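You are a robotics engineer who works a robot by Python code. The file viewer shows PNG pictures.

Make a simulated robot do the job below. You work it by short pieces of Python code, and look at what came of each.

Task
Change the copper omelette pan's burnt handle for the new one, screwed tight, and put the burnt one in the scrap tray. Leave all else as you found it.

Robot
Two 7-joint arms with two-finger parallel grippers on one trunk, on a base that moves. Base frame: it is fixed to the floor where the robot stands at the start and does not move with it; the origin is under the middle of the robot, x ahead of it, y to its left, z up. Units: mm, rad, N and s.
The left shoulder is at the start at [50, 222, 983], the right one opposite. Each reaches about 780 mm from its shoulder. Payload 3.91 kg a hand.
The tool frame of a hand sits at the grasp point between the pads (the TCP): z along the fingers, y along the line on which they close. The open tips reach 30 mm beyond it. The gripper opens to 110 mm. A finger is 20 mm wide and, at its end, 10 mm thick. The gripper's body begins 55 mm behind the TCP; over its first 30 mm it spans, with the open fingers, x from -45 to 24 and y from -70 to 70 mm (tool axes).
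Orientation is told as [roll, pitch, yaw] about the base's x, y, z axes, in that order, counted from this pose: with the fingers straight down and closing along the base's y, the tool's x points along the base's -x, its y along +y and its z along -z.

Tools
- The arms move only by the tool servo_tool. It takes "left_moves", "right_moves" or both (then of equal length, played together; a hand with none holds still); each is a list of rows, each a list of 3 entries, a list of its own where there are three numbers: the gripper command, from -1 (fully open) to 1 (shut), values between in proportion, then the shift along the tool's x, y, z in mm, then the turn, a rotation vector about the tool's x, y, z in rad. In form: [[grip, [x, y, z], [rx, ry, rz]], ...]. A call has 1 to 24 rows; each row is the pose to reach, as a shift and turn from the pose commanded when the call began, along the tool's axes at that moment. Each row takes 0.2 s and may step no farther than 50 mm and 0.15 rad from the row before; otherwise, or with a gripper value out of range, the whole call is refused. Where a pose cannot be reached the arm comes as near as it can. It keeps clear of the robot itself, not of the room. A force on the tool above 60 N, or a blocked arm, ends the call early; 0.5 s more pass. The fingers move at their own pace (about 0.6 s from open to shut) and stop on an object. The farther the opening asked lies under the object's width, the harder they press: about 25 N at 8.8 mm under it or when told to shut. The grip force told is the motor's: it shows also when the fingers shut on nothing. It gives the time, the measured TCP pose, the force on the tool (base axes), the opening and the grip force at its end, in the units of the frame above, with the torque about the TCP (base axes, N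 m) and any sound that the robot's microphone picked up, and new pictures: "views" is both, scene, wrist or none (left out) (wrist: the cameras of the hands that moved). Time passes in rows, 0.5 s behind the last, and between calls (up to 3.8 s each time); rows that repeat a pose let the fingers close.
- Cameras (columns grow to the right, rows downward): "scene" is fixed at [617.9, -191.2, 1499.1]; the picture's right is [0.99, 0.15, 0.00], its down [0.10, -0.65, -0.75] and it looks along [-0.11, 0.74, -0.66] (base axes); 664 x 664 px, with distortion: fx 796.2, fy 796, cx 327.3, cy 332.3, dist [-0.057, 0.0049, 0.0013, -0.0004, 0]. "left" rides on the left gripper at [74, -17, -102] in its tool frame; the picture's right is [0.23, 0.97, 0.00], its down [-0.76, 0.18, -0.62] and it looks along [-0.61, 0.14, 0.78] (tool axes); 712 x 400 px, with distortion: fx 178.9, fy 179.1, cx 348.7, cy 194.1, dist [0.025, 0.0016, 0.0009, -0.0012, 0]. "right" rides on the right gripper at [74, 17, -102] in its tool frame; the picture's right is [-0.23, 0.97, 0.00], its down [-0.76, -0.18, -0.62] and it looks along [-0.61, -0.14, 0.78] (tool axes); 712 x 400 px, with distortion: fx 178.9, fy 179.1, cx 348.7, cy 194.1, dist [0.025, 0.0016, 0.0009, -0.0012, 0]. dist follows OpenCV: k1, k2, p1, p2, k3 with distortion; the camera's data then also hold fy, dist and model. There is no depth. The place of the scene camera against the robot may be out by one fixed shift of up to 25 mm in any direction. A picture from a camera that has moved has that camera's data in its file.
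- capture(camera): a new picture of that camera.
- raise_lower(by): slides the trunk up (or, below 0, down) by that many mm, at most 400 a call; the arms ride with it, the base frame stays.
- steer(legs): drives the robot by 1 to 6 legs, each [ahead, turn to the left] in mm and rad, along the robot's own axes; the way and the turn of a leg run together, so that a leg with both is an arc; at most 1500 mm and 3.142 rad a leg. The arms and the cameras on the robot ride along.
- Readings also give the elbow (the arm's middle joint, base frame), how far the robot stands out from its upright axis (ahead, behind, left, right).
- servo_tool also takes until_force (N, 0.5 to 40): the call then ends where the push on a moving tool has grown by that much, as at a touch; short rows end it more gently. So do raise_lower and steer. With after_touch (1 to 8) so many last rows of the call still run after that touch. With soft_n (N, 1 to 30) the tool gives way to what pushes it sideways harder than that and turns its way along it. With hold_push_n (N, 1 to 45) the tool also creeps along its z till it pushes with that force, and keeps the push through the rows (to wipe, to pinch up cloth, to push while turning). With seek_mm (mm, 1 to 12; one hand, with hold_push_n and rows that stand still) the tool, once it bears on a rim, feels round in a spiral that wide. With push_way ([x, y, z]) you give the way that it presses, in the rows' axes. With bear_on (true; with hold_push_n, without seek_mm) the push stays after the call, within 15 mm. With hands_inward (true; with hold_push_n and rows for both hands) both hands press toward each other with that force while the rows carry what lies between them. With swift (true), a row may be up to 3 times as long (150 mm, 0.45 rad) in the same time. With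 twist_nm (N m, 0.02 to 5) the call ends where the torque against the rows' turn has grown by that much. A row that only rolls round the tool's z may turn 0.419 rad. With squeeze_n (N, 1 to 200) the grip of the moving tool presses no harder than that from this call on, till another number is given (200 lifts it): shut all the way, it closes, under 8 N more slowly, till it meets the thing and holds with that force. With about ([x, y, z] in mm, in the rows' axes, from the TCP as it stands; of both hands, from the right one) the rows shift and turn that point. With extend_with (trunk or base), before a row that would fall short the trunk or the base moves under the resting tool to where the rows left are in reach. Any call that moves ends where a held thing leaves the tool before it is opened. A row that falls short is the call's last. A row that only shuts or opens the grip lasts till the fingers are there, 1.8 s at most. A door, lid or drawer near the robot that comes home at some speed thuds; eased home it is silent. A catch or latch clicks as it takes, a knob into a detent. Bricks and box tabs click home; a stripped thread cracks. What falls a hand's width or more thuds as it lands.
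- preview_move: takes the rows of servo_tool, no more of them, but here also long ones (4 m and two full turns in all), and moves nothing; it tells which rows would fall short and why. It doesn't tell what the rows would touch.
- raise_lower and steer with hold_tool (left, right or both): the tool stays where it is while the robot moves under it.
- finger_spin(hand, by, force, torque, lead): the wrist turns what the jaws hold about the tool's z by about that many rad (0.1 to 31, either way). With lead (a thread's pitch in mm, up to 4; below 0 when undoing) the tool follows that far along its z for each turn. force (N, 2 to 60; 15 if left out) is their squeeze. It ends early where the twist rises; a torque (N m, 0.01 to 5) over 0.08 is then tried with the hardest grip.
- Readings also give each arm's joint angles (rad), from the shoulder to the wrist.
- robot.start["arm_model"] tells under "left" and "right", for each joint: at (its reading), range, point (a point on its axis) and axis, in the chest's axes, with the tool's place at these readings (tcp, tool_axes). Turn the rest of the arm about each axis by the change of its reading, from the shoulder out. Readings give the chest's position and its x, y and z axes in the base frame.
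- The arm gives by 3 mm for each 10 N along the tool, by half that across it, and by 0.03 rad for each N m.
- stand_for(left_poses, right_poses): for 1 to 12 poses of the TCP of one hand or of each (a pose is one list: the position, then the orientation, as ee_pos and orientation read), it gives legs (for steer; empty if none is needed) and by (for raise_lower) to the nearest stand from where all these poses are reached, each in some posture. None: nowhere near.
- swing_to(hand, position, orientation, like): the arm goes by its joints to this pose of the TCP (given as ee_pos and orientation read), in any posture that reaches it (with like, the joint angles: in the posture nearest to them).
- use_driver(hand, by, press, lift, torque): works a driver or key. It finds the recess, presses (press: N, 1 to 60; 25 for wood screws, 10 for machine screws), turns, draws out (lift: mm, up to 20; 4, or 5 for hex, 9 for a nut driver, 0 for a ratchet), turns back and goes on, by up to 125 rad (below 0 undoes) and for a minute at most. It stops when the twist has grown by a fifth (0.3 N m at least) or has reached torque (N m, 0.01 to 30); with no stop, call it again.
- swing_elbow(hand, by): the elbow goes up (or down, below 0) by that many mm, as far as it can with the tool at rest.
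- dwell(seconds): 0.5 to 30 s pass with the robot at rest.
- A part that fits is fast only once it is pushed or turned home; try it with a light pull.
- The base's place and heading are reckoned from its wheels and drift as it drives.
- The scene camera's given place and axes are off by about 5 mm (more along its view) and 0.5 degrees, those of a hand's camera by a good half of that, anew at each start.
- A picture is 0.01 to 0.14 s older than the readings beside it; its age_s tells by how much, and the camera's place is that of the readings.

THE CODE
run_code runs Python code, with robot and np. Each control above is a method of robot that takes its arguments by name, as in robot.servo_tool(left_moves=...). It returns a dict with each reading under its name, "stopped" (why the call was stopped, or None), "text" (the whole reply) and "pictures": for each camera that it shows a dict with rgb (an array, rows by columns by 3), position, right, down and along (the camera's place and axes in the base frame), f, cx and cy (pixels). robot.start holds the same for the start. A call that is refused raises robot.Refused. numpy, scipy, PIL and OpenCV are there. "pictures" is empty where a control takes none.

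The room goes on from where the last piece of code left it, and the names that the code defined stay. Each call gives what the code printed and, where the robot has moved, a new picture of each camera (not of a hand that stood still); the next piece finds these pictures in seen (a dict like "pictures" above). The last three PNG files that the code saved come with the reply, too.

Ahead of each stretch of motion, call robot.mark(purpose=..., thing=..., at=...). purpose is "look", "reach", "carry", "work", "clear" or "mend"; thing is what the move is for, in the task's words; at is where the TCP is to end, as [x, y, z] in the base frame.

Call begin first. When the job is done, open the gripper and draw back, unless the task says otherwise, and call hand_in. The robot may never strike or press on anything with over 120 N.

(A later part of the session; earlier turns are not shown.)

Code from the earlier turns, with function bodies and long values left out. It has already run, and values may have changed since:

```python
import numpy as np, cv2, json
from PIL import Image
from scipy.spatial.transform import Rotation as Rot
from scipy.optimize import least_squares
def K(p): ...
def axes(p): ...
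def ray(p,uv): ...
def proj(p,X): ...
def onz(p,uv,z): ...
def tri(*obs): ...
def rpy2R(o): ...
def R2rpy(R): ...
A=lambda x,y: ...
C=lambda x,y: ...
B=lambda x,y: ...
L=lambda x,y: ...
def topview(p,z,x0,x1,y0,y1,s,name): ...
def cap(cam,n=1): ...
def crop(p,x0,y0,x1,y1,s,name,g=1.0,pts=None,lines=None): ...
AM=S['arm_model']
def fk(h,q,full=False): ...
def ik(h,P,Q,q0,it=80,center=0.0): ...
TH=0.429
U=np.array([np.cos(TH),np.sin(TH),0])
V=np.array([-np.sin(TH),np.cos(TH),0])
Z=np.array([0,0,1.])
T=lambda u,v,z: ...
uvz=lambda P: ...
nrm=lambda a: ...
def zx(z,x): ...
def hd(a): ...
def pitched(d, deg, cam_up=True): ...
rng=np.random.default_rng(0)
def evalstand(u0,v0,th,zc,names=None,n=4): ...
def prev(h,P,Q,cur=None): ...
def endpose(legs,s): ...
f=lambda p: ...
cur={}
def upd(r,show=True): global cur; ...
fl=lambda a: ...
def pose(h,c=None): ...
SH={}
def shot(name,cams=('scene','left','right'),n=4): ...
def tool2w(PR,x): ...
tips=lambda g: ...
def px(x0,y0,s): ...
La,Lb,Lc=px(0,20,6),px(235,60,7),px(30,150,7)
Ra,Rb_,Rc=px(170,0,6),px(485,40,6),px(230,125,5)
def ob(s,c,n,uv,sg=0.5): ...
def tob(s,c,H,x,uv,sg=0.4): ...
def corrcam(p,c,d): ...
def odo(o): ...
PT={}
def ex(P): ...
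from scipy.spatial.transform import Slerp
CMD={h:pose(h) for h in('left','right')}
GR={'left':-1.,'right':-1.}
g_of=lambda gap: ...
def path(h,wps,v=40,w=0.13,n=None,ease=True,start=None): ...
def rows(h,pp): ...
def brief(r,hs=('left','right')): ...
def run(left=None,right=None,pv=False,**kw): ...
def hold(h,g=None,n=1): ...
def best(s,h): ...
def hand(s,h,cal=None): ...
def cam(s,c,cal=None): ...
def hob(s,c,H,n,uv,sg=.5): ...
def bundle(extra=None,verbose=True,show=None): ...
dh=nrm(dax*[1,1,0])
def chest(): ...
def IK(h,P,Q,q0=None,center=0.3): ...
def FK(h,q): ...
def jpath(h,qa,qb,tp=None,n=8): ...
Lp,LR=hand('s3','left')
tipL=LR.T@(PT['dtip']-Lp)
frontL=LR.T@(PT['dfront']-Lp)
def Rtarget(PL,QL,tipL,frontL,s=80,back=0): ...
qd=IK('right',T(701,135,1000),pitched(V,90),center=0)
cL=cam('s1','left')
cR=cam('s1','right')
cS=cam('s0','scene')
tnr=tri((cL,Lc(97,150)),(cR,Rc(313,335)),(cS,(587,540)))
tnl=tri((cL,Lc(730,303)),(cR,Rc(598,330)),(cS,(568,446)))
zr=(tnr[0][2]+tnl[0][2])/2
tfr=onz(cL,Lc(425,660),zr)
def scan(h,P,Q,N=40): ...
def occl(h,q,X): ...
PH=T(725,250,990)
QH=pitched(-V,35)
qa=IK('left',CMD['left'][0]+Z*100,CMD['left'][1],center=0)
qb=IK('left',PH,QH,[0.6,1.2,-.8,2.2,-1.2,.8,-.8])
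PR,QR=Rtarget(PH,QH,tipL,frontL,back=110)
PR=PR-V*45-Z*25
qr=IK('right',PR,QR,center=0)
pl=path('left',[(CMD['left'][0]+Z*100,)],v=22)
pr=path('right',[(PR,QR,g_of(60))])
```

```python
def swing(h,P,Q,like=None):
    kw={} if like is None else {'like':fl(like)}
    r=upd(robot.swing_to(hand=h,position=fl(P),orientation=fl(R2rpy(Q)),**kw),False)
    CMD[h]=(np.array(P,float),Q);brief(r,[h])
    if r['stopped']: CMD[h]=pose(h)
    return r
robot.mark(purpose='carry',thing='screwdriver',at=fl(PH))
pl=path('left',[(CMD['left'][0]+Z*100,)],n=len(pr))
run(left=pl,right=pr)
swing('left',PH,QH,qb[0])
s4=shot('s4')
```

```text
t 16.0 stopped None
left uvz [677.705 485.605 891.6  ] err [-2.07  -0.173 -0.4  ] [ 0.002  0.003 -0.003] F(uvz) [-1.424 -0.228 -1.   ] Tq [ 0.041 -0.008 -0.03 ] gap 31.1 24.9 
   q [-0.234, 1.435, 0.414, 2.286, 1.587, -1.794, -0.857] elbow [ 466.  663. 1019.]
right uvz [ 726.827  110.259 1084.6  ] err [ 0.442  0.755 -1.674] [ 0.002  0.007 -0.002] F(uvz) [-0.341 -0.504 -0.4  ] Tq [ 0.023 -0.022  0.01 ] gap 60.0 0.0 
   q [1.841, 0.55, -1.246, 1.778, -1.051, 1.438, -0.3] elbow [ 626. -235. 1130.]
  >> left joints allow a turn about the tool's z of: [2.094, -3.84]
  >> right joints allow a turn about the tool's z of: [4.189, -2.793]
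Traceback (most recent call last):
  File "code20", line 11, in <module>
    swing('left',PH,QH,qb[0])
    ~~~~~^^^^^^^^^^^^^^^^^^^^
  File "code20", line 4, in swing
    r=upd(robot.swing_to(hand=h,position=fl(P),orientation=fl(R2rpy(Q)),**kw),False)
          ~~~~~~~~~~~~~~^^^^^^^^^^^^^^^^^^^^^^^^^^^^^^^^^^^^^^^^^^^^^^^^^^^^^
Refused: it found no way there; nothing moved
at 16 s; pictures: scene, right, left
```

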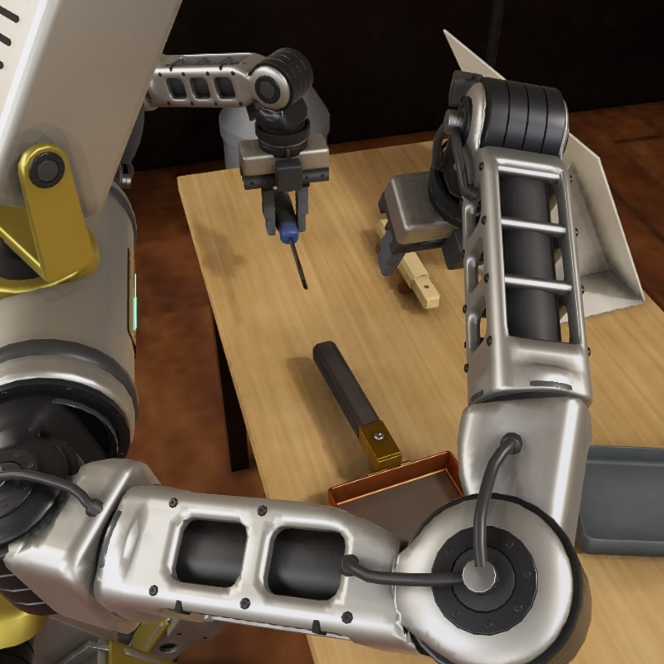

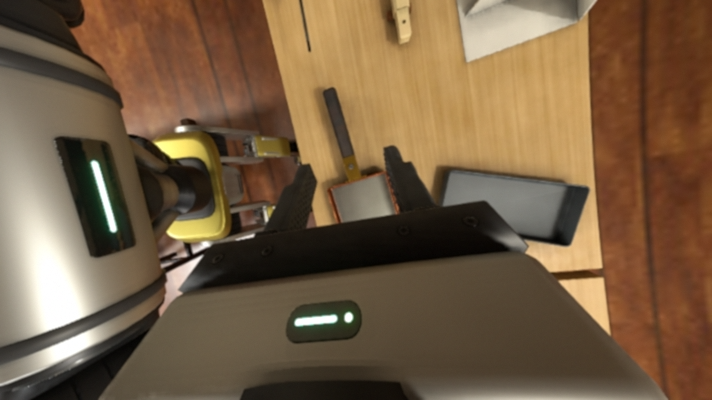

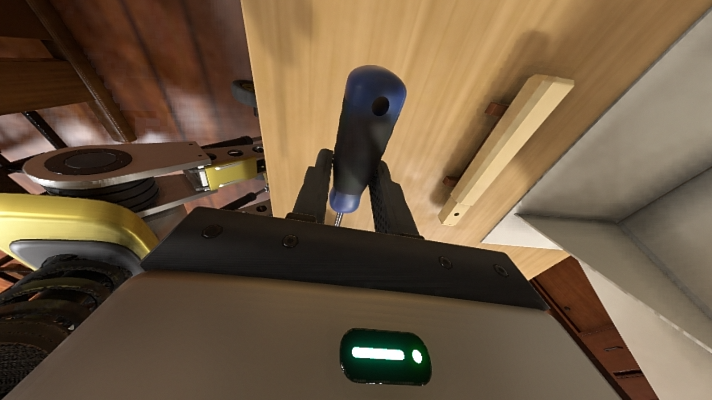

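```python
s4=shot('s4')
def dev(h,qa,qb):
    ps=np.array([FK(h,np.array(qa)*(1-t)+np.array(qb)*t)[0] for t in np.linspace(0,1,21)])
    d=nrm(ps[-1]-ps[0]);L_=np.linalg.norm(ps[-1]-ps[0]);s=np.clip((ps-ps[0])@d,0,L_)
    return np.linalg.norm(ps-ps[0]-s[:,None]*d,axis=1).max(), min(ps[0,2],ps[-1,2])-ps[:,2].min()
def sols(h,P,Q,N=60):
    rg=np.array(AM[h]['range']);out=[]
    for j in range(N):
        s=IK(h,P,Q,rng.uniform(rg[:,0],rg[:,1]),center=0)
        if s[1]<1 and s[2]<.01 and s[3]>.05: out.append(s)
    return sorted(out,key=lambda s:(s[0][5]>0,s[0][4]>0,s[4][2]))
qa=cur['left_joint angles']
for P,Q in[(PH,QH),(T(770,270,1030),pitched(-V,35))]:
    print(uvz(P))
    for s in sols('left',P,Q): print(np.round(s[0],2),round(s[3],2),np.round(s[4]),np.round(dev('left',qa,s[0])))
```

```text
[725. 250. 990.]
[ 1.47  1.26 -1.29  2.19  2.21 -0.93  2.45] 0.32 [ 561.  638. 1049.] [27.  1.]
[ 0.63  0.65 -0.13  2.19 -1.41  1.64 -0.39] 0.32 [598. 535. 874.] [249.   0.]
[ 0.76  0.98 -0.42  2.19 -1.23  1.3  -0.47] 0.32 [580. 601. 943.] [236.   0.]
[ 0.84  1.06 -0.53  2.19 -1.17  1.22 -0.51] 0.32 [576. 613. 965.] [232.   0.]
[ 0.89  1.09 -0.6   2.19 -1.15  1.18 -0.53] 0.32 [574. 618. 975.] [231.   0.]
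[ 0.96  1.13 -0.69  2.19 -1.11  1.13 -0.55] 0.32 [571. 624. 988.] [228.   0.]
[ 1.77  1.27 -1.62  2.19 -0.84  0.86 -0.77] 0.32 [ 557.  639. 1075.] [208.   0.]
[ 1.86  1.27 -1.72  2.19 -0.81  0.84 -0.79] 0.32 [ 556.  639. 1082.] [206.   0.]
[ 2.01  1.26 -1.9   2.19 -0.75  0.81 -0.84] 0.32 [ 554.  638. 1096.] [200.   0.]
[ 2.09  1.25 -1.99  2.19 -0.72  0.79 -0.87] 0.32 [ 553.  637. 1104.] [197.   0.]
[-0.99  1.9   1.08  2.19 -0.69  0.77 -0.89] 0.16 [ 552.  636. 1110.] [221.   0.]
[ 2.21  1.23 -2.12  2.19 -0.66  0.76 -0.92] 0.32 [ 551.  636. 1116.] [192.   0.]
[ 2.52  1.11 -2.51  2.19 -0.41  0.67 -1.14] 0.06 [ 546.  623. 1162.] [169.   2.]
[-0.55  2.08  0.54  2.19 -0.31  0.65 -1.23] 0.32 [ 544.  617. 1177.] [203.   0.]
[ 770.  270. 1030.]
[ 0.86  0.74 -0.25  1.97  1.85 -1.62  2.68] 0.32 [625. 551. 923.] [32.  0.]
[-0.69  2.05  0.79  1.97  2.76 -0.87  2.01] 0.1 [ 556.  618. 1162.] [9. 0.]
[ 1.    0.98 -0.54  1.97 -1.12  1.38 -0.55] 0.55 [605. 597. 975.] [221.   0.]
[ 1.13  1.07 -0.73  1.97 -1.03  1.27 -0.61] 0.55 [ 596.  612. 1003.] [215.   0.]
[ 1.15  1.08 -0.75  1.97 -1.02  1.27 -0.62] 0.55 [ 595.  613. 1006.] [214.   0.]
[ 1.27  1.13 -0.91  1.97 -0.96  1.2  -0.66] 0.55 [ 589.  620. 1025.] [210.   0.]
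[ 1.33  1.14 -0.98  1.97 -0.93  1.18 -0.68] 0.55 [ 587.  622. 1033.] [208.   0.]
[ 1.36  1.15 -1.03  1.97 -0.92  1.16 -0.69] 0.55 [ 586.  623. 1037.] [207.   0.]
[ 1.82  1.2  -1.57  1.97 -0.74  1.03 -0.83] 0.55 [ 573.  630. 1086.] [191.   0.]
[ 2.2   1.17 -2.04  1.97 -0.56  0.93 -0.98] 0.53 [ 563.  627. 1126.] [174.   0.]
[ 2.24  1.16 -2.08  1.97 -0.53  0.93 -1.  ] 0.49 [ 562.  626. 1131.] [172.   0.]
[ 2.25  1.16 -2.1   1.97 -0.53  0.92 -1.01] 0.47 [ 562.  626. 1133.] [171.   0.]
[-0.71  2.04  0.81  1.97 -0.39  0.88 -1.12] 0.45 [ 556.  619. 1159.] [204.   0.]
[-0.66  2.07  0.75  1.97 -0.34  0.87 -1.16] 0.49 [ 555.  616. 1167.] [202.   0.]
[-0.54  2.14  0.58  1.97 -0.2   0.84 -1.29] 0.42 [ 550.  605. 1193.] [195.   0.]
[-0.47  2.22  0.46  1.97 -0.06  0.83 -1.41] 0.35 [ 547.  594. 1213.] [188.   0.]
[-0.34  2.49  0.16  1.97  0.39  0.88 -1.8 ] 0.07 [ 541.  539. 1274.] [166.   0.]
at 16 s; pictures: none, as the robot has not moved
```

```python
PH=T(740,262,1005)
qb=IK('left',PH,QH,[2.25,1.2,-2.15,2.1,-.6,.82,-.96],center=0);print(qb,dev('left',qa,qb[0]))
jpath('left',qa,qb[0],tipL)
robot.mark(purpose='carry',thing='screwdriver',at=fl(PH))
swing('left',PH,QH,qb[0])
s5=shot('s5')
```

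```text
(array([ 2.259,  1.218, -2.144,  2.116, -0.598,  0.829, -0.966]), np.float64(0.00013342576448491293), np.float64(4.906182328687714e-07), np.float64(0.3969533356683077), array([ 549.638,  634.672, 1122.001])) (np.float64(183.670665010989), np.float64(0.0))
0.00 tcp [680. 485. 893.] z [-0.  0. -1.] x [0.05 1.   0.  ] elb [ 464.  665. 1019.] ('tip', array([673., 348., 866.]))
0.12 tcp [765. 467. 904.] z [ 0.4  -0.06 -0.91] x [ 0.07  1.   -0.04] elb [ 477.  662. 1010.] ('tip', array([766., 328., 884.]))
0.25 tcp [838. 441. 946.] z [ 0.72 -0.14 -0.67] x [ 0.18  0.98 -0.01] elb [ 494.  658. 1006.] ('tip', array([831., 302., 929.]))
0.38 tcp [ 881.  400. 1009.] z [ 0.9  -0.28 -0.35] x [0.34 0.93 0.13] elb [ 514.  653. 1009.] ('tip', array([858., 264., 982.]))
0.50 tcp [ 886.  345. 1071.] z [ 0.88 -0.48 -0.04] x [0.46 0.81 0.36] elb [ 533.  648. 1020.] ('tip', array([ 847.,  221., 1020.]))
0.62 tcp [ 858.  285. 1109.] z [ 0.68 -0.72  0.13] x [0.49 0.58 0.65] elb [ 548.  643. 1038.] ('tip', array([ 809.,  186., 1023.]))
0.75 tcp [ 810.  238. 1106.] z [ 0.4  -0.91  0.07] x [0.4  0.24 0.89] elb [ 558.  639. 1063.] ('tip', array([767., 181., 986.]))
0.88 tcp [ 766.  226. 1064.] z [ 0.15 -0.97 -0.2 ] x [ 0.21 -0.17  0.96] elb [ 559.  636. 1092.] ('tip', array([742., 223., 927.]))
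1.00 tcp [ 740.  262. 1005.] z [ 0.   -0.82 -0.57] x [-0.   -0.57  0.82] elb [ 550.  635. 1122.] ('tip', array([740., 319., 877.]))
Traceback (most recent call last):
  File "code22", line 6, in <module>
    swing('left',PH,QH,qb[0])
    ~~~~~^^^^^^^^^^^^^^^^^^^^
  File "code20", line 4, in swing
    r=upd(robot.swing_to(hand=h,position=fl(P),orientation=fl(R2rpy(Q)),**kw),False)
          ~~~~~~~~~~~~~~^^^^^^^^^^^^^^^^^^^^^^^^^^^^^^^^^^^^^^^^^^^^^^^^^^^^^
Refused: it found no way there; nothing moved
at 16 s; pictures: scene
```

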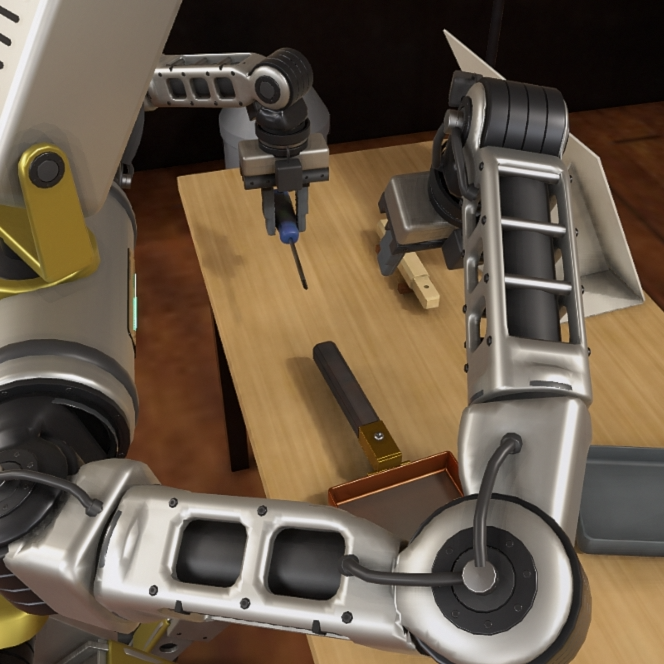

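```python
def prev(h,P,Q):
    print(robot.preview_move(**{h+'_moves':rows(h,[(P,Q,GR[h])])})['text'])
run(left=path('left',[((CMD['left'][0]+PH)/2,pitched(-U,75) @ np.eye(3)),(PH,QH)],w=.148,ease=False)[:24],pv=True)
def dev2(h,qa,qb):
    ts=np.linspace(0,1,21);ps=np.array([FK(h,np.array(qa)*(1-t)+np.array(qb)*t)[0] for t in ts])
    return np.linalg.norm(ps-(ps[0]+ts[:,None]*(ps[-1]-ps[0])),axis=1).max()
print(dev2('left',qa,qb[0]))
for P,Q in[(T(770,250,1040),pitched(hd(TH-1.35),22)),(T(780,250,1020),pitched(hd(TH-1.2),30))]:
    print(uvz(P))
    for s in sols('left',P,Q,40): print(np.round(s[0],2),round(s[3],2),np.round(s[4]),np.round(dev('left',qa,s[0])),round(dev2('left',qa,s[0])))
```

```text
23 left hand would fall short: row 23 (row 23: joint 1, 7 at its end (1 is at the shoulder); short by 2.0 mm and 0.611 rad; another posture of the arm reaches the last pose; with extend_with the robot looks for a place from which the rows are in reach)
218.10841342132875
[ 770.  250. 1040.]
[ 0.69  0.84 -0.21  2.15  1.77 -1.23  2.82] 0.18 [590. 576. 912.] [37.  0.] 45
[ 0.88  1.11 -0.54  2.15  1.97 -0.94  2.72] 0.28 [570. 621. 977.] [35.  0.] 37
[ 1.57  1.29 -1.36  2.15  2.29 -0.68  2.5 ] 0.36 [ 552.  642. 1059.] [39.  0.] 40
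[ 1.77  1.3  -1.59  2.15  2.37 -0.64  2.43] 0.36 [ 549.  643. 1074.] [43.  0.] 46
[ 1.92  1.29 -1.76  2.15  2.43 -0.61  2.38] 0.36 [ 547.  643. 1086.] [46.  1.] 52
[ 0.66  0.31  0.12  2.15 -1.65  1.77 -0.29] 0.24 [624. 448. 844.] [243.   0.] 261
[ 0.66  0.33  0.1   2.15 -1.64  1.75 -0.29] 0.26 [622. 453. 846.] [241.   0.] 260
[ 0.66  0.69 -0.1   2.15 -1.46  1.38 -0.29] 0.36 [600. 544. 884.] [224.   0.] 244
[ 0.8   1.03 -0.41  2.15 -1.24  1.03 -0.38] 0.36 [576. 610. 956.] [211.   0.] 230
[ 0.8   1.04 -0.42  2.15 -1.23  1.02 -0.38] 0.36 [576. 611. 958.] [211.   0.] 230
[ 0.92  1.13 -0.59  2.15 -1.15  0.91 -0.43] 0.36 [568. 624. 985.] [206.   0.] 225
[ 1.49  1.29 -1.27  2.15 -0.89  0.7  -0.62] 0.36 [ 553.  641. 1052.] [191.   0.] 209
[ 1.64  1.3  -1.45  2.15 -0.83  0.66 -0.67] 0.36 [ 551.  642. 1065.] [186.   0.] 206
[ 1.85  1.3  -1.67  2.15 -0.74  0.62 -0.73] 0.36 [ 548.  643. 1080.] [180.   0.] 200
[ 1.97  1.29 -1.81  2.15 -0.69  0.6  -0.78] 0.36 [ 546.  642. 1090.] [176.   0.] 197
[ 2.14  1.28 -2.    2.15 -0.6   0.57 -0.85] 0.36 [ 544.  641. 1104.] [169.   0.] 192
[-0.72  1.93  0.81  2.15 -0.38  0.52 -1.05] 0.36 [ 539.  636. 1134.] [189.   0.] 195
[ 2.44  1.21 -2.35  2.15 -0.36  0.51 -1.06] 0.21 [ 539.  635. 1137.] [150.   1.] 180
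[ 2.47  1.2  -2.39  2.15 -0.33  0.51 -1.09] 0.18 [ 538.  634. 1140.] [148.   1.] 178
[-0.48  2.05  0.5   2.15 -0.    0.48 -1.38] 0.36 [ 534.  622. 1177.] [171.   0.] 174
[-0.35  2.24  0.27  2.15  0.46  0.53 -1.79] 0.33 [ 529.  594. 1225.] [146.   0.] 149
[-0.29  2.45  0.1   2.15  0.84  0.67 -2.11] 0.11 [ 528.  550. 1271.] [125.   0.] 127
[ 780.  250. 1020.]
[ 0.68  0.22  0.11  2.2   1.25 -1.93  2.92] 0.08 [629. 420. 842.] [42.  2.] 63
[ 1.75  1.27 -1.54  2.2   1.96 -0.67  2.88] 0.12 [ 558.  639. 1075.] [35.  0.] 38
[ 0.79  0.93 -0.37  2.2  -1.53  1.19 -0.12] 0.31 [590. 592. 939.] [214.   0.] 237
[ 1.25  1.21 -0.97  2.2  -1.32  0.84 -0.18] 0.31 [ 568.  633. 1027.] [201.   0.] 225
[ 1.46  1.25 -1.22  2.2  -1.26  0.76 -0.22] 0.31 [ 563.  637. 1050.] [196.   0.] 221
[-0.99  1.9   1.15  2.2  -1.03  0.55 -0.37] 0.16 [ 551.  637. 1110.] [211.   0.] 222
[-0.78  1.94  0.91  2.2  -0.91  0.48 -0.46] 0.31 [ 546.  633. 1133.] [206.   0.] 216
[ 2.58  1.1  -2.51  2.2  -0.64  0.39 -0.69] 0.06 [ 540.  623. 1169.] [142.   2.] 187
[-0.52  2.06  0.58  2.2  -0.56  0.37 -0.76] 0.31 [ 539.  619. 1177.] [191.   0.] 198
[-0.42  2.16  0.43  2.2  -0.21  0.33 -1.08] 0.31 [ 535.  605. 1205.] [175.   0.] 179
[-0.37  2.23  0.35  2.2   0.04  0.32 -1.3 ] 0.31 [ 532.  594. 1223.] [161.   0.] 165
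[-0.28  2.47  0.15  2.2   0.78  0.43 -1.96] 0.1 [ 527.  546. 1275.] [119.   0.] 121
at 16 s; pictures: scene
```

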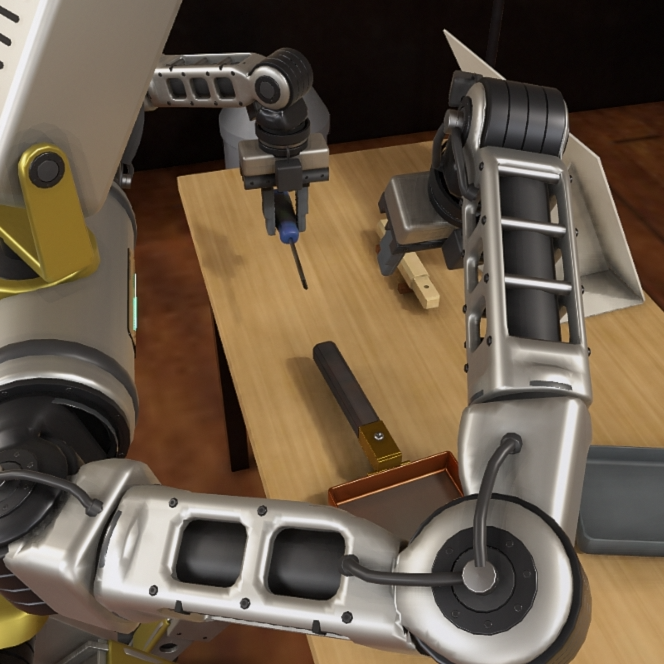

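```python
PH=T(750,255,1020);QH=pitched(-V,30)
qb=IK('left',PH,QH,[-0.36,2.25,.3,2.1,.3,.7,-1.7],center=0);print(qb,dev2('left',qa,qb[0]))
jpath('left',qa,qb[0],tipL)
print(Rtarget(PH,QH,tipL,frontL)[0]@np.array([U,V,Z]).T, IK('right',*Rtarget(PH,QH,tipL,frontL),center=0))
if dev2('left',qa,qb[0])<190:
    robot.mark(purpose='carry',thing='screwdriver',at=fl(PH))
    swing('left',PH,QH,qb[0])
    s5=shot('s5')
```

```text
(array([-0.394,  2.303,  0.287,  2.074,  0.254,  0.746, -1.712]), np.float64(0.0037300761180992094), np.float64(6.955828543413306e-06), np.float64(0.26230403995412166), array([ 541.619,  579.169, 1235.418])) 178.52180882447345
0.00 tcp [680. 485. 893.] z [-0.  0. -1.] x [0.05 1.   0.  ] elb [ 464.  665. 1019.] ('tip', array([673., 348., 866.]))
0.12 tcp [748. 481. 907.] z [ 0.31  0.   -0.95] x [0.16 0.99 0.06] elb [ 471.  666. 1050.] ('tip', array([734., 346., 875.]))
0.25 tcp [809. 471. 939.] z [ 0.58 -0.02 -0.81] x [0.3  0.94 0.19] elb [ 480.  664. 1080.] ('tip', array([783., 342., 892.]))
0.38 tcp [854. 446. 981.] z [ 0.78 -0.12 -0.62] x [0.44 0.81 0.39] elb [ 489.  658. 1110.] ('tip', array([815., 331., 911.]))
0.50 tcp [ 878.  405. 1021.] z [ 0.85 -0.29 -0.43] x [0.52 0.6  0.61] elb [ 499.  648. 1139.] ('tip', array([829., 315., 925.]))
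0.62 tcp [ 876.  354. 1048.] z [ 0.8  -0.52 -0.31] x [0.51 0.31 0.8 ] elb [ 509.  636. 1166.] ('tip', array([827., 297., 930.]))
0.75 tcp [ 850.  303. 1056.] z [ 0.62 -0.74 -0.28] x [ 0.41 -0.01  0.91] elb [ 520.  620. 1191.] ('tip', array([811., 285., 923.]))
0.88 tcp [ 805.  266. 1044.] z [ 0.33 -0.87 -0.36] x [ 0.23 -0.3   0.93] elb [ 531.  601. 1215.] ('tip', array([783., 284., 908.]))
1.00 tcp [ 750.  255. 1020.] z [-0.   -0.87 -0.5 ] x [ 0.   -0.5   0.87] elb [ 542.  579. 1235.] ('tip', array([750., 301., 888.]))
[ 750.797  219.696 1050.634] (array([ 1.859,  0.175, -1.372,  1.526, -1.175,  1.376, -0.244]), np.float64(0.005830780641300113), np.float64(9.817829896397921e-06), np.float64(0.576065004865904), array([ 664.988, -129.387, 1143.213]))
Traceback (most recent call last):
  File "code24", line 8, in <module>
    swing('left',PH,QH,qb[0])
    ~~~~~^^^^^^^^^^^^^^^^^^^^
  File "code20", line 4, in swing
    r=upd(robot.swing_to(hand=h,position=fl(P),orientation=fl(R2rpy(Q)),**kw),False)
          ~~~~~~~~~~~~~~^^^^^^^^^^^^^^^^^^^^^^^^^^^^^^^^^^^^^^^^^^^^^^^^^^^^^
Refused: it found no way there; nothing moved
at 16 s; pictures: scene
```

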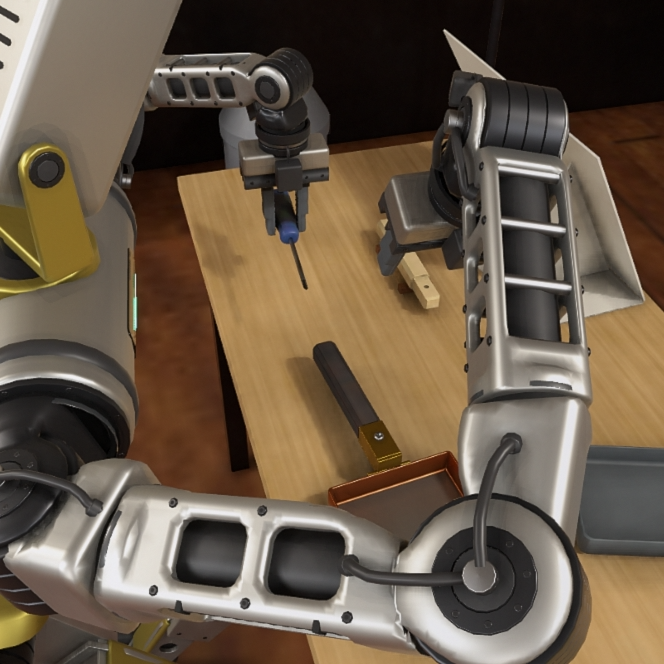

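```python
Q0=CMD['left'][1]
def yawtilt(t,Q0,yaw,tilt_axis,tilt):
    return Rot.from_rotvec(tilt_axis*tilt*t).as_matrix()@Rot.from_rotvec(Z*yaw*t).as_matrix()@Q0
yaw=-np.pi+np.arctan2(dh@U,dh@V)
Qe=yawtilt(1,Q0,yaw,U,-np.radians(60));print(np.round(Qe-QH,3))
pp=[(CMD['left'][0]*(1-t)+PH*t,yawtilt(t,Q0,yaw,U,-np.radians(60)),1.) for t in np.linspace(0,1,25)[1:]]
run(left=pp,pv=True)
print(R2rpy(QH))
q=np.array(qa)
for P,Q,g in pp: q=IK('left',P,Q,q,center=0)[0]
print(q)
```

```text
[[-0.  0. -0.]
 [-0.  0.  0.]
 [-0. -0. -0.]]
24 left hand would fall short: row 21, 22, 23, 24 (row 21: joint 6, 7 at its end (1 is at the shoulder); short by 11.0 mm and 0.14 rad; another posture of the arm reaches the last pose; with extend_with the robot looks for a place from which the rows are in reach)
[-0.     1.047  2.   ]
[-1.132  1.848  1.617  2.115  2.515 -0.887 -2.982]
at 16 s; pictures: scene
```

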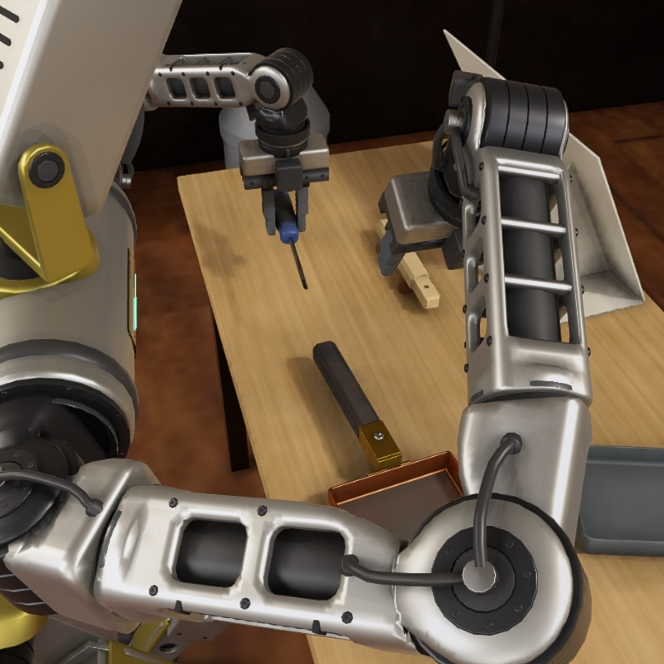

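```python
def rows(h,pp):
    P0,Q0=CMD[h];out=[];last=np.zeros(3)
    for P,Q,g in pp:
        v=Rot.from_matrix(Q0.T@Q).as_rotvec();a=np.linalg.norm(v)
        if a>1e-6:
            v2=v*(a-2*np.pi)/a
            if np.linalg.norm(v2-last)<np.linalg.norm(v-last): v=v2
        last=v;out.append([float(g),fl(Q0.T@(P-P0)),fl(v)])
    return out
cands=[(T(780,260,1020),pitched(hd(TH-1.3),30),[-0.37,2.23,0.33,2.18,0.2,0.45,-1.5]),
       (T(790,280,1020),pitched(hd(TH-1.2),30),[-0.33,2.3,0.25,2.2,0.5,0.4,-1.75]),
       (T(810,290,1030),pitched(hd(TH-1.1),25),[-0.3,2.3,0.25,2.2,0.7,0.35,-1.85])]
robot.mark(purpose='carry',thing='screwdriver',at=fl(PH))
for P,Q,lk in cands:
    s=IK('left',P,Q,lk,center=0);print(np.round(s[0],2),np.round(s[4]),dev('left',qa,s[0]),dev2('left',qa,s[0]))
    try: swing('left',P,Q,s[0]);s5=shot('s5');break
    except robot.Refused as e: print(e)
```

```text
[-0.36  2.25  0.3   2.13  0.18  0.48 -1.5 ] [ 533.  591. 1227.] (np.float64(158.25438220101077), np.float64(0.0)) 163.60233272798732
it found no way there; nothing moved
[-0.27  2.34  0.13  2.14  0.45  0.46 -1.72] [ 519.  576. 1251.] (np.float64(131.84960352193085), np.float64(0.0)) 138.35859839618968
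it found no way there; nothing moved
[-0.26  2.3   0.11  2.13  0.63  0.41 -1.86] [ 518.  584. 1243.] (np.float64(113.02831693064756), np.float64(0.0)) 118.80941861400365
it found no way there; nothing moved
at 16 s; pictures: scene
```

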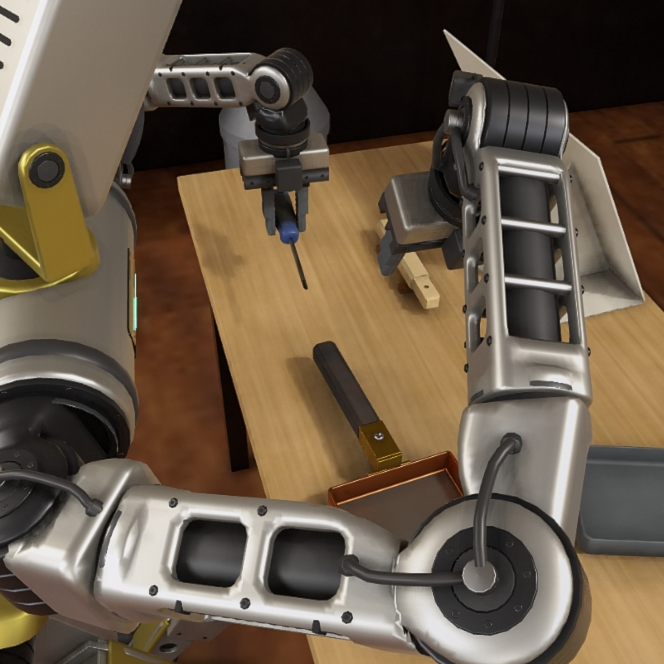

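```python
PH=T(740,262,1005);QH=pitched(-V,35)
qa=IK('left',*CMD['left'],center=0)[0]
qb=IK('left',PH,QH,[0.9,1.15,-.6,2.15,-1.1,1.1,-.55],center=0)[0]
def jrows(h,qa,qb,n,g,t0=0,t1=1,e0=True,e1=True):
    wt=np.ones(n)
    if e0: wt[0]=.55
    if e1: wt[-1]=.45
    ts=t0+(t1-t0)*np.cumsum(wt)/wt.sum()
    pp=[FK(h,np.array(qa)*(1-t)+np.array(qb)*t)[:2]+(g,) for t in ts]
    full=[CMD[h]+(g,)]+pp
    print('max step',max(np.linalg.norm(a[0]-b[0]) for a,b in zip(full,full[1:])),max(Rot.from_matrix(a[1].T@b[1]).magnitude() for a,b in zip(full,full[1:])))
    return pp
jpath('left',qa,qb,tipL)
pp=jrows('left',qa,qb,14,1.,0,.52)
run(left=pp,pv=True)
robot.mark(purpose='carry',thing='screwdriver',at=fl(PH))
run(left=pp)
s5=shot('s5')
```

```text
0.00 tcp [680. 485. 892.] z [-0. -0. -1.] x [ 0.05  1.   -0.  ] elb [ 463.  665. 1018.] ('tip', array([673., 348., 866.]))
0.12 tcp [778. 477. 916.] z [ 0.49 -0.05 -0.87] x [-0.    1.   -0.06] elb [ 468.  662. 1005.] ('tip', array([792., 339., 901.]))
0.25 tcp [852. 466. 982.] z [ 0.85 -0.11 -0.52] x [ 0.08  0.99 -0.08] elb [477. 659. 994.] ('tip', array([864., 326., 979.]))
0.38 tcp [ 883.  437. 1066.] z [ 0.97 -0.24 -0.08] x [0.24 0.97 0.03] elb [488. 654. 984.] ('tip', array([ 875.,  298., 1060.]))
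0.50 tcp [ 868.  388. 1136.] z [ 0.85 -0.46  0.28] x [0.38 0.88 0.28] elb [503. 649. 977.] ('tip', array([ 838.,  255., 1105.]))
0.62 tcp [ 823.  328. 1164.] z [ 0.56 -0.72  0.4 ] x [0.43 0.67 0.6 ] elb [520. 642. 973.] ('tip', array([ 779.,  216., 1092.]))
0.75 tcp [ 773.  274. 1141.] z [ 0.25 -0.94  0.25] x [0.35 0.33 0.88] elb [539. 635. 973.] ('tip', array([ 733.,  204., 1027.]))
0.88 tcp [ 742.  247. 1078.] z [ 0.04 -0.99 -0.13] x [ 0.17 -0.12  0.98] elb [558. 627. 977.] ('tip', array([719., 238., 941.]))
1.00 tcp [ 740.  262. 1005.] z [-0.   -0.82 -0.57] x [-0.   -0.57  0.82] elb [578. 619. 985.] ('tip', array([740., 319., 877.]))
max step 33.022455760087844 0.168319240463518
14 every row is in reach
Traceback (most recent call last):
  File "code27", line 18, in <module>
    run(left=pp)
    ~~~^^^^^^^^^
  File "code13", line 34, in run
    r=upd(robot.servo_tool(**{h+'_moves':rows(h,p) for h,p in pp.items()},**kw),False)
          ~~~~~~~~~~~~~~~~^^^^^^^^^^^^^^^^^^^^^^^^^^^^^^^^^^^^^^^^^^^^^^^^^^^^^
Refused: row 2 steps farther than a row can; nothing moved
at 16 s; pictures: scene
```

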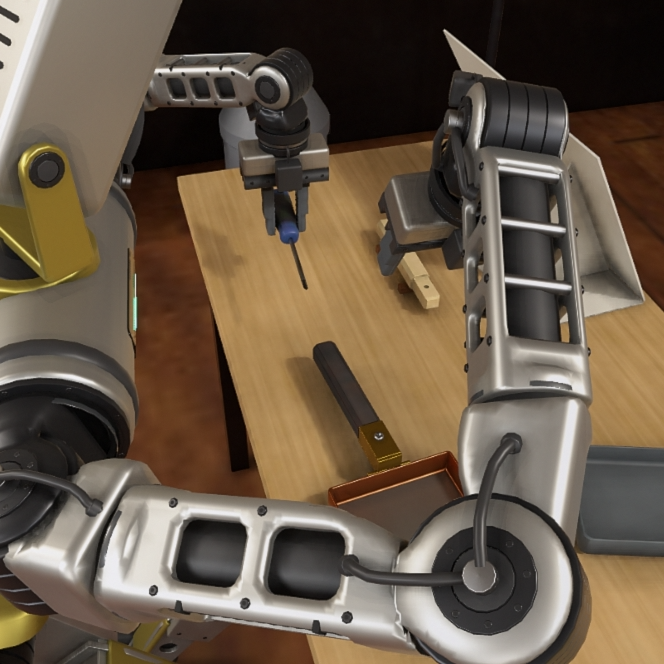

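```python
def wristIK(h,W,q0):
    q=np.array(q0,float)
    s=least_squares(lambda a:np.r_[FK(h,np.r_[a,q[4:]])[2][5]-W,(a-q[:4])*3],q[:4]);return np.r_[s.x,q[4:]]
qm=wristIK('left',T(700,440,1015),np.r_[(qa[:4]+qb[:4])/2,0.3,-0.33,-0.7]);print(qm)
jpath('left',qa,qm,tipL,5);jpath('left',qm,qb,tipL,5)
pp=jrows('left',qa,qm,16,1.)
run(left=pp,pv=True)
```

```text
[ 0.266  1.165 -0.25   2.265  0.3   -0.33  -0.7  ]
0.00 tcp [680. 485. 892.] z [-0. -0. -1.] x [ 0.05  1.   -0.  ] elb [ 463.  665. 1018.] ('tip', array([673., 348., 866.]))
0.20 tcp [748. 471. 889.] z [ 0.34 -0.07 -0.94] x [ 0.01  1.   -0.07] elb [ 465.  662. 1001.] ('tip', array([756., 333., 873.]))
0.40 tcp [808. 454. 908.] z [ 0.64 -0.13 -0.76] x [ 0.05  0.99 -0.13] elb [470. 658. 985.] ('tip', array([818., 315., 905.]))
0.60 tcp [851. 427. 945.] z [ 0.84 -0.22 -0.49] x [ 0.18  0.97 -0.14] elb [478. 652. 969.] ('tip', array([848., 287., 951.]))
0.80 tcp [869. 388. 990.] z [ 0.91 -0.36 -0.19] x [ 0.36  0.93 -0.08] elb [489. 645. 955.] ('tip', array([844., 250., 995.]))
1.00 tcp [ 859.  337. 1031.] z [ 0.84 -0.54  0.08] x [0.54 0.84 0.07] elb [502. 637. 942.] ('tip', array([ 807.,  207., 1024.]))
0.00 tcp [ 859.  337. 1031.] z [ 0.84 -0.54  0.08] x [0.54 0.84 0.07] elb [502. 637. 942.] ('tip', array([ 807.,  207., 1024.]))
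0.20 tcp [ 830.  301. 1090.] z [ 0.63 -0.71  0.31] x [0.61 0.7  0.37] elb [518. 633. 946.] ('tip', array([ 764.,  186., 1047.]))
0.40 tcp [ 787.  265. 1111.] z [ 0.35 -0.88  0.32] x [0.56 0.47 0.68] elb [534. 630. 952.] ('tip', array([ 720.,  177., 1026.]))
0.60 tcp [ 748.  240. 1094.] z [ 0.1  -0.99  0.13] x [0.39 0.16 0.91] elb [550. 626. 961.] ('tip', array([698., 192., 973.]))
0.80 tcp [ 731.  237. 1051.] z [-0.02 -0.98 -0.21] x [ 0.17 -0.21  0.96] elb [564. 623. 972.] ('tip', array([707., 240., 914.]))
1.00 tcp [ 740.  262. 1005.] z [-0.   -0.82 -0.57] x [-0.   -0.57  0.82] elb [578. 619. 985.] ('tip', array([740., 319., 877.]))
max step 23.500493079278773 0.12429031409635849
16 every row is in reach
at 16 s; pictures: scene
```

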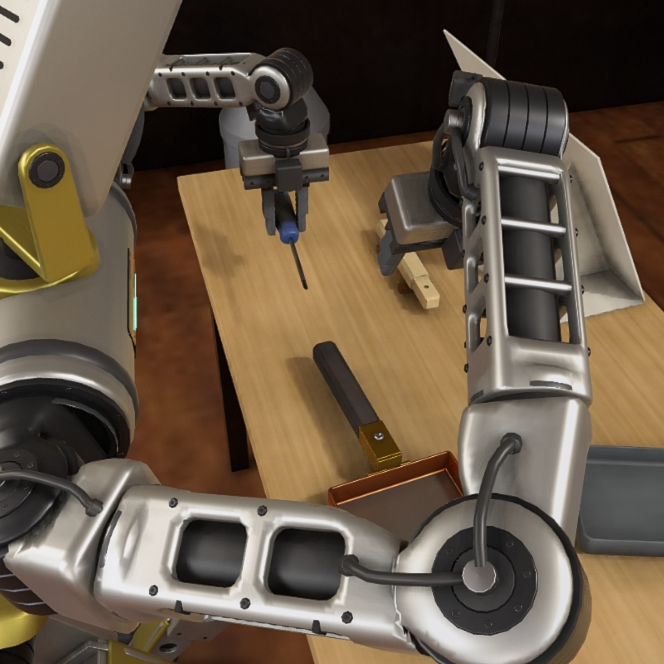

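```python
Qm=zx(T(.85,-.52,-.08),T(.5,.84,.2));Pm=T(700,435,1020)+190*Qm[:,2]
Qv=Slerp([0,1],Rot.from_matrix([CMD['left'][1],Qm]))(.5).as_matrix()
pp=path('left',[(T(690,462,1050)+185*Qv[:,2],Qv),(Pm,Qm)],w=.135)
run(left=pp,pv=True)
robot.mark(purpose='carry',thing='screwdriver',at=fl(PH))
run(left=pp)
s5=shot('s5')
```

```text
14 every row is in reach
t 19.2 stopped None
left uvz [ 862.238  336.098 1005.4  ] err [0.648 0.223 0.605] [-0.     0.001 -0.005] F(uvz) [-0.231  0.216 -0.4  ] Tq [ 0.045  0.002 -0.01 ] gap 31.0 25.3 
   q [-0.977, 1.766, 0.808, 2.271, -0.312, -0.41, 0.138] elbow [ 519.  653. 1080.]
  >> left joints allow a turn about the tool's z of: [4.189, -2.967]
at 19 s; pictures: scene, left
```

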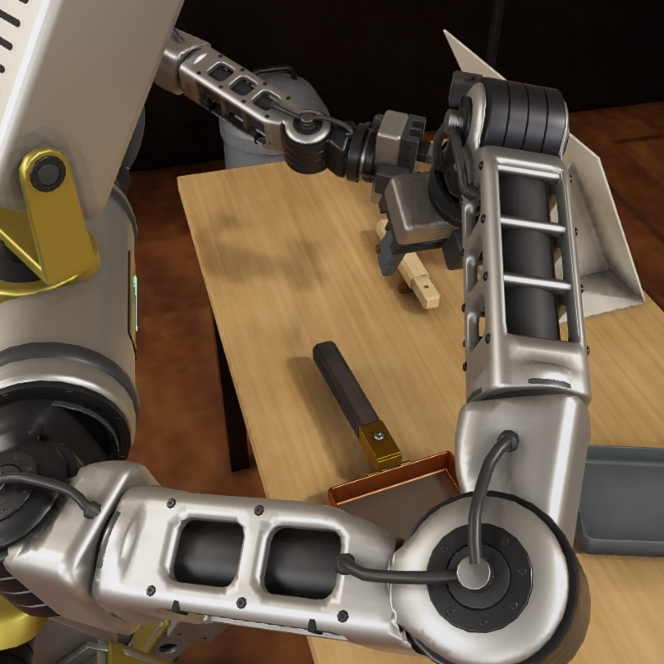

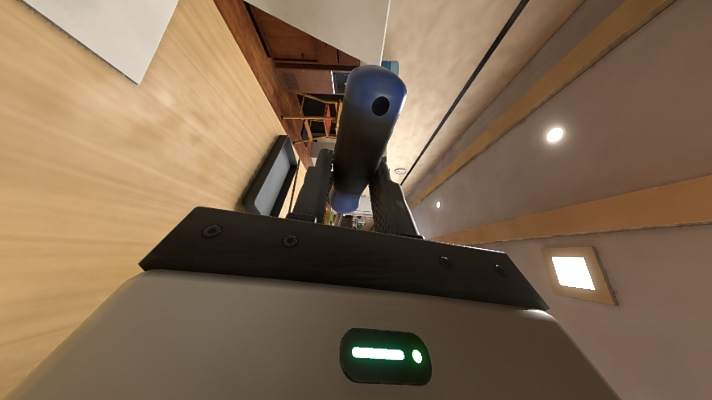

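```python
qa=IK('left',*CMD['left'],center=0)[0]
qb=IK('left',PH,QH,[-.9,1.9,1.,2.12,-.6,.83,-.97],center=0);print(qb);qb=qb[0]
jpath('left',qa,qb,tipL,5)
try: swing('left',PH,QH,qb)
except robot.Refused as e:
    print(e);pp=jrows('left',qa,qb,18,1.);run(left=pp,pv=True)
```

```text
(array([-0.879,  1.922,  1.012,  2.119, -0.601,  0.837, -0.948]), np.float64(0.0008753412581163732), np.float64(3.1305344367331014e-06), np.float64(0.2731474297316713), array([ 550.565,  635.601, 1117.62 ]))
0.00 tcp [ 862.  336. 1005.] z [ 0.85 -0.52 -0.08] x [0.52 0.83 0.2 ] elb [ 521.  654. 1079.] ('tip', array([812., 209., 975.]))
0.20 tcp [ 844.  299. 1016.] z [ 0.7  -0.7  -0.11] x [0.66 0.58 0.47] elb [ 528.  651. 1087.] ('tip', array([772., 200., 948.]))
0.40 tcp [ 820.  272. 1021.] z [ 0.53 -0.83 -0.18] x [0.66 0.27 0.7 ] elb [ 534.  647. 1094.] ('tip', array([743., 213., 920.]))
0.60 tcp [ 792.  256. 1019.] z [ 0.34 -0.9  -0.29] x [ 0.53 -0.07  0.84] elb [ 540.  644. 1102.] ('tip', array([728., 242., 895.]))
0.80 tcp [ 765.  253. 1013.] z [ 0.16 -0.89 -0.43] x [ 0.3  -0.37  0.88] elb [ 546.  640. 1110.] ('tip', array([729., 280., 881.]))
1.00 tcp [ 740.  262. 1005.] z [ 0.   -0.82 -0.57] x [-0.   -0.57  0.82] elb [ 551.  636. 1118.] ('tip', array([740., 319., 877.]))
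t 21.9 stopped None
left uvz [ 740.212  261.167 1005.3  ] err [ 0.539 -0.67   0.3  ] [-0.004 -0.    -0.004] F(uvz) [-0.364  0.166 -0.9  ] Tq [-0.044 -0.024  0.02 ] gap 31.0 25.1 
   q [-0.831, 1.937, 0.941, 2.112, -0.559, 0.824, -0.997] elbow [ 548.  633. 1124.]
at 22 s; pictures: scene, left
```

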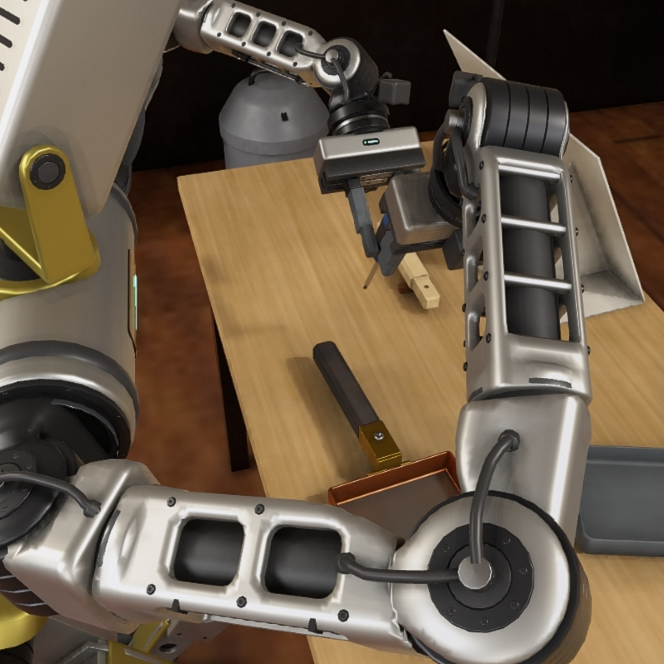

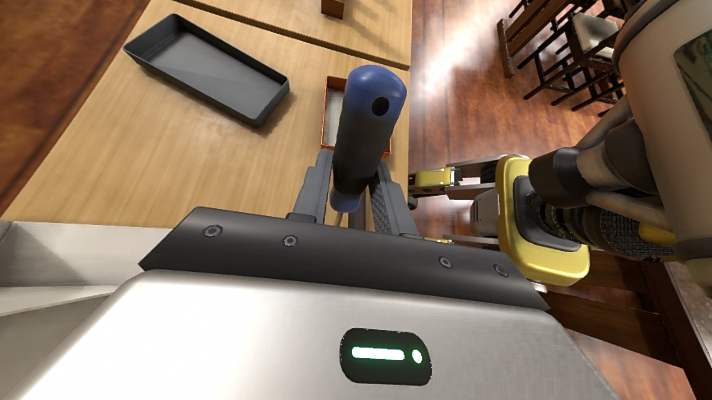

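```python
s6=shot('s6')
Lp,LR=hand('s6','left');pts=np.array([Lp+LR@tipL,Lp+LR@frontL,Lp+LR@(frontL+nrm(frontL-tipL)*105)])
print(proj(cam('s6','scene'),pts),proj(cam('s6','right'),pts))
crop(s6['scene'],335,195,415,300,9,'a.png',0.7,pts=proj(cam('s6','scene'),pts))
crop(s6['right'],230,0,480,200,5,'b.png',0.7,pts=proj(cam('s6','right'),pts))
Image.fromarray(np.hstack([crop(SH[k]['left'],310,55,420,235,4,None,0.6) for k in('s3','s4','s6')])).save('c.png')
```

```text
[[363.972 285.367]
 [380.804 252.943]
 [402.401 211.336]] [[347.554  52.579]
 [346.766  52.838]
 [345.027  53.409]]
at 22 s; pictures: a.png, b.png, c.png
```

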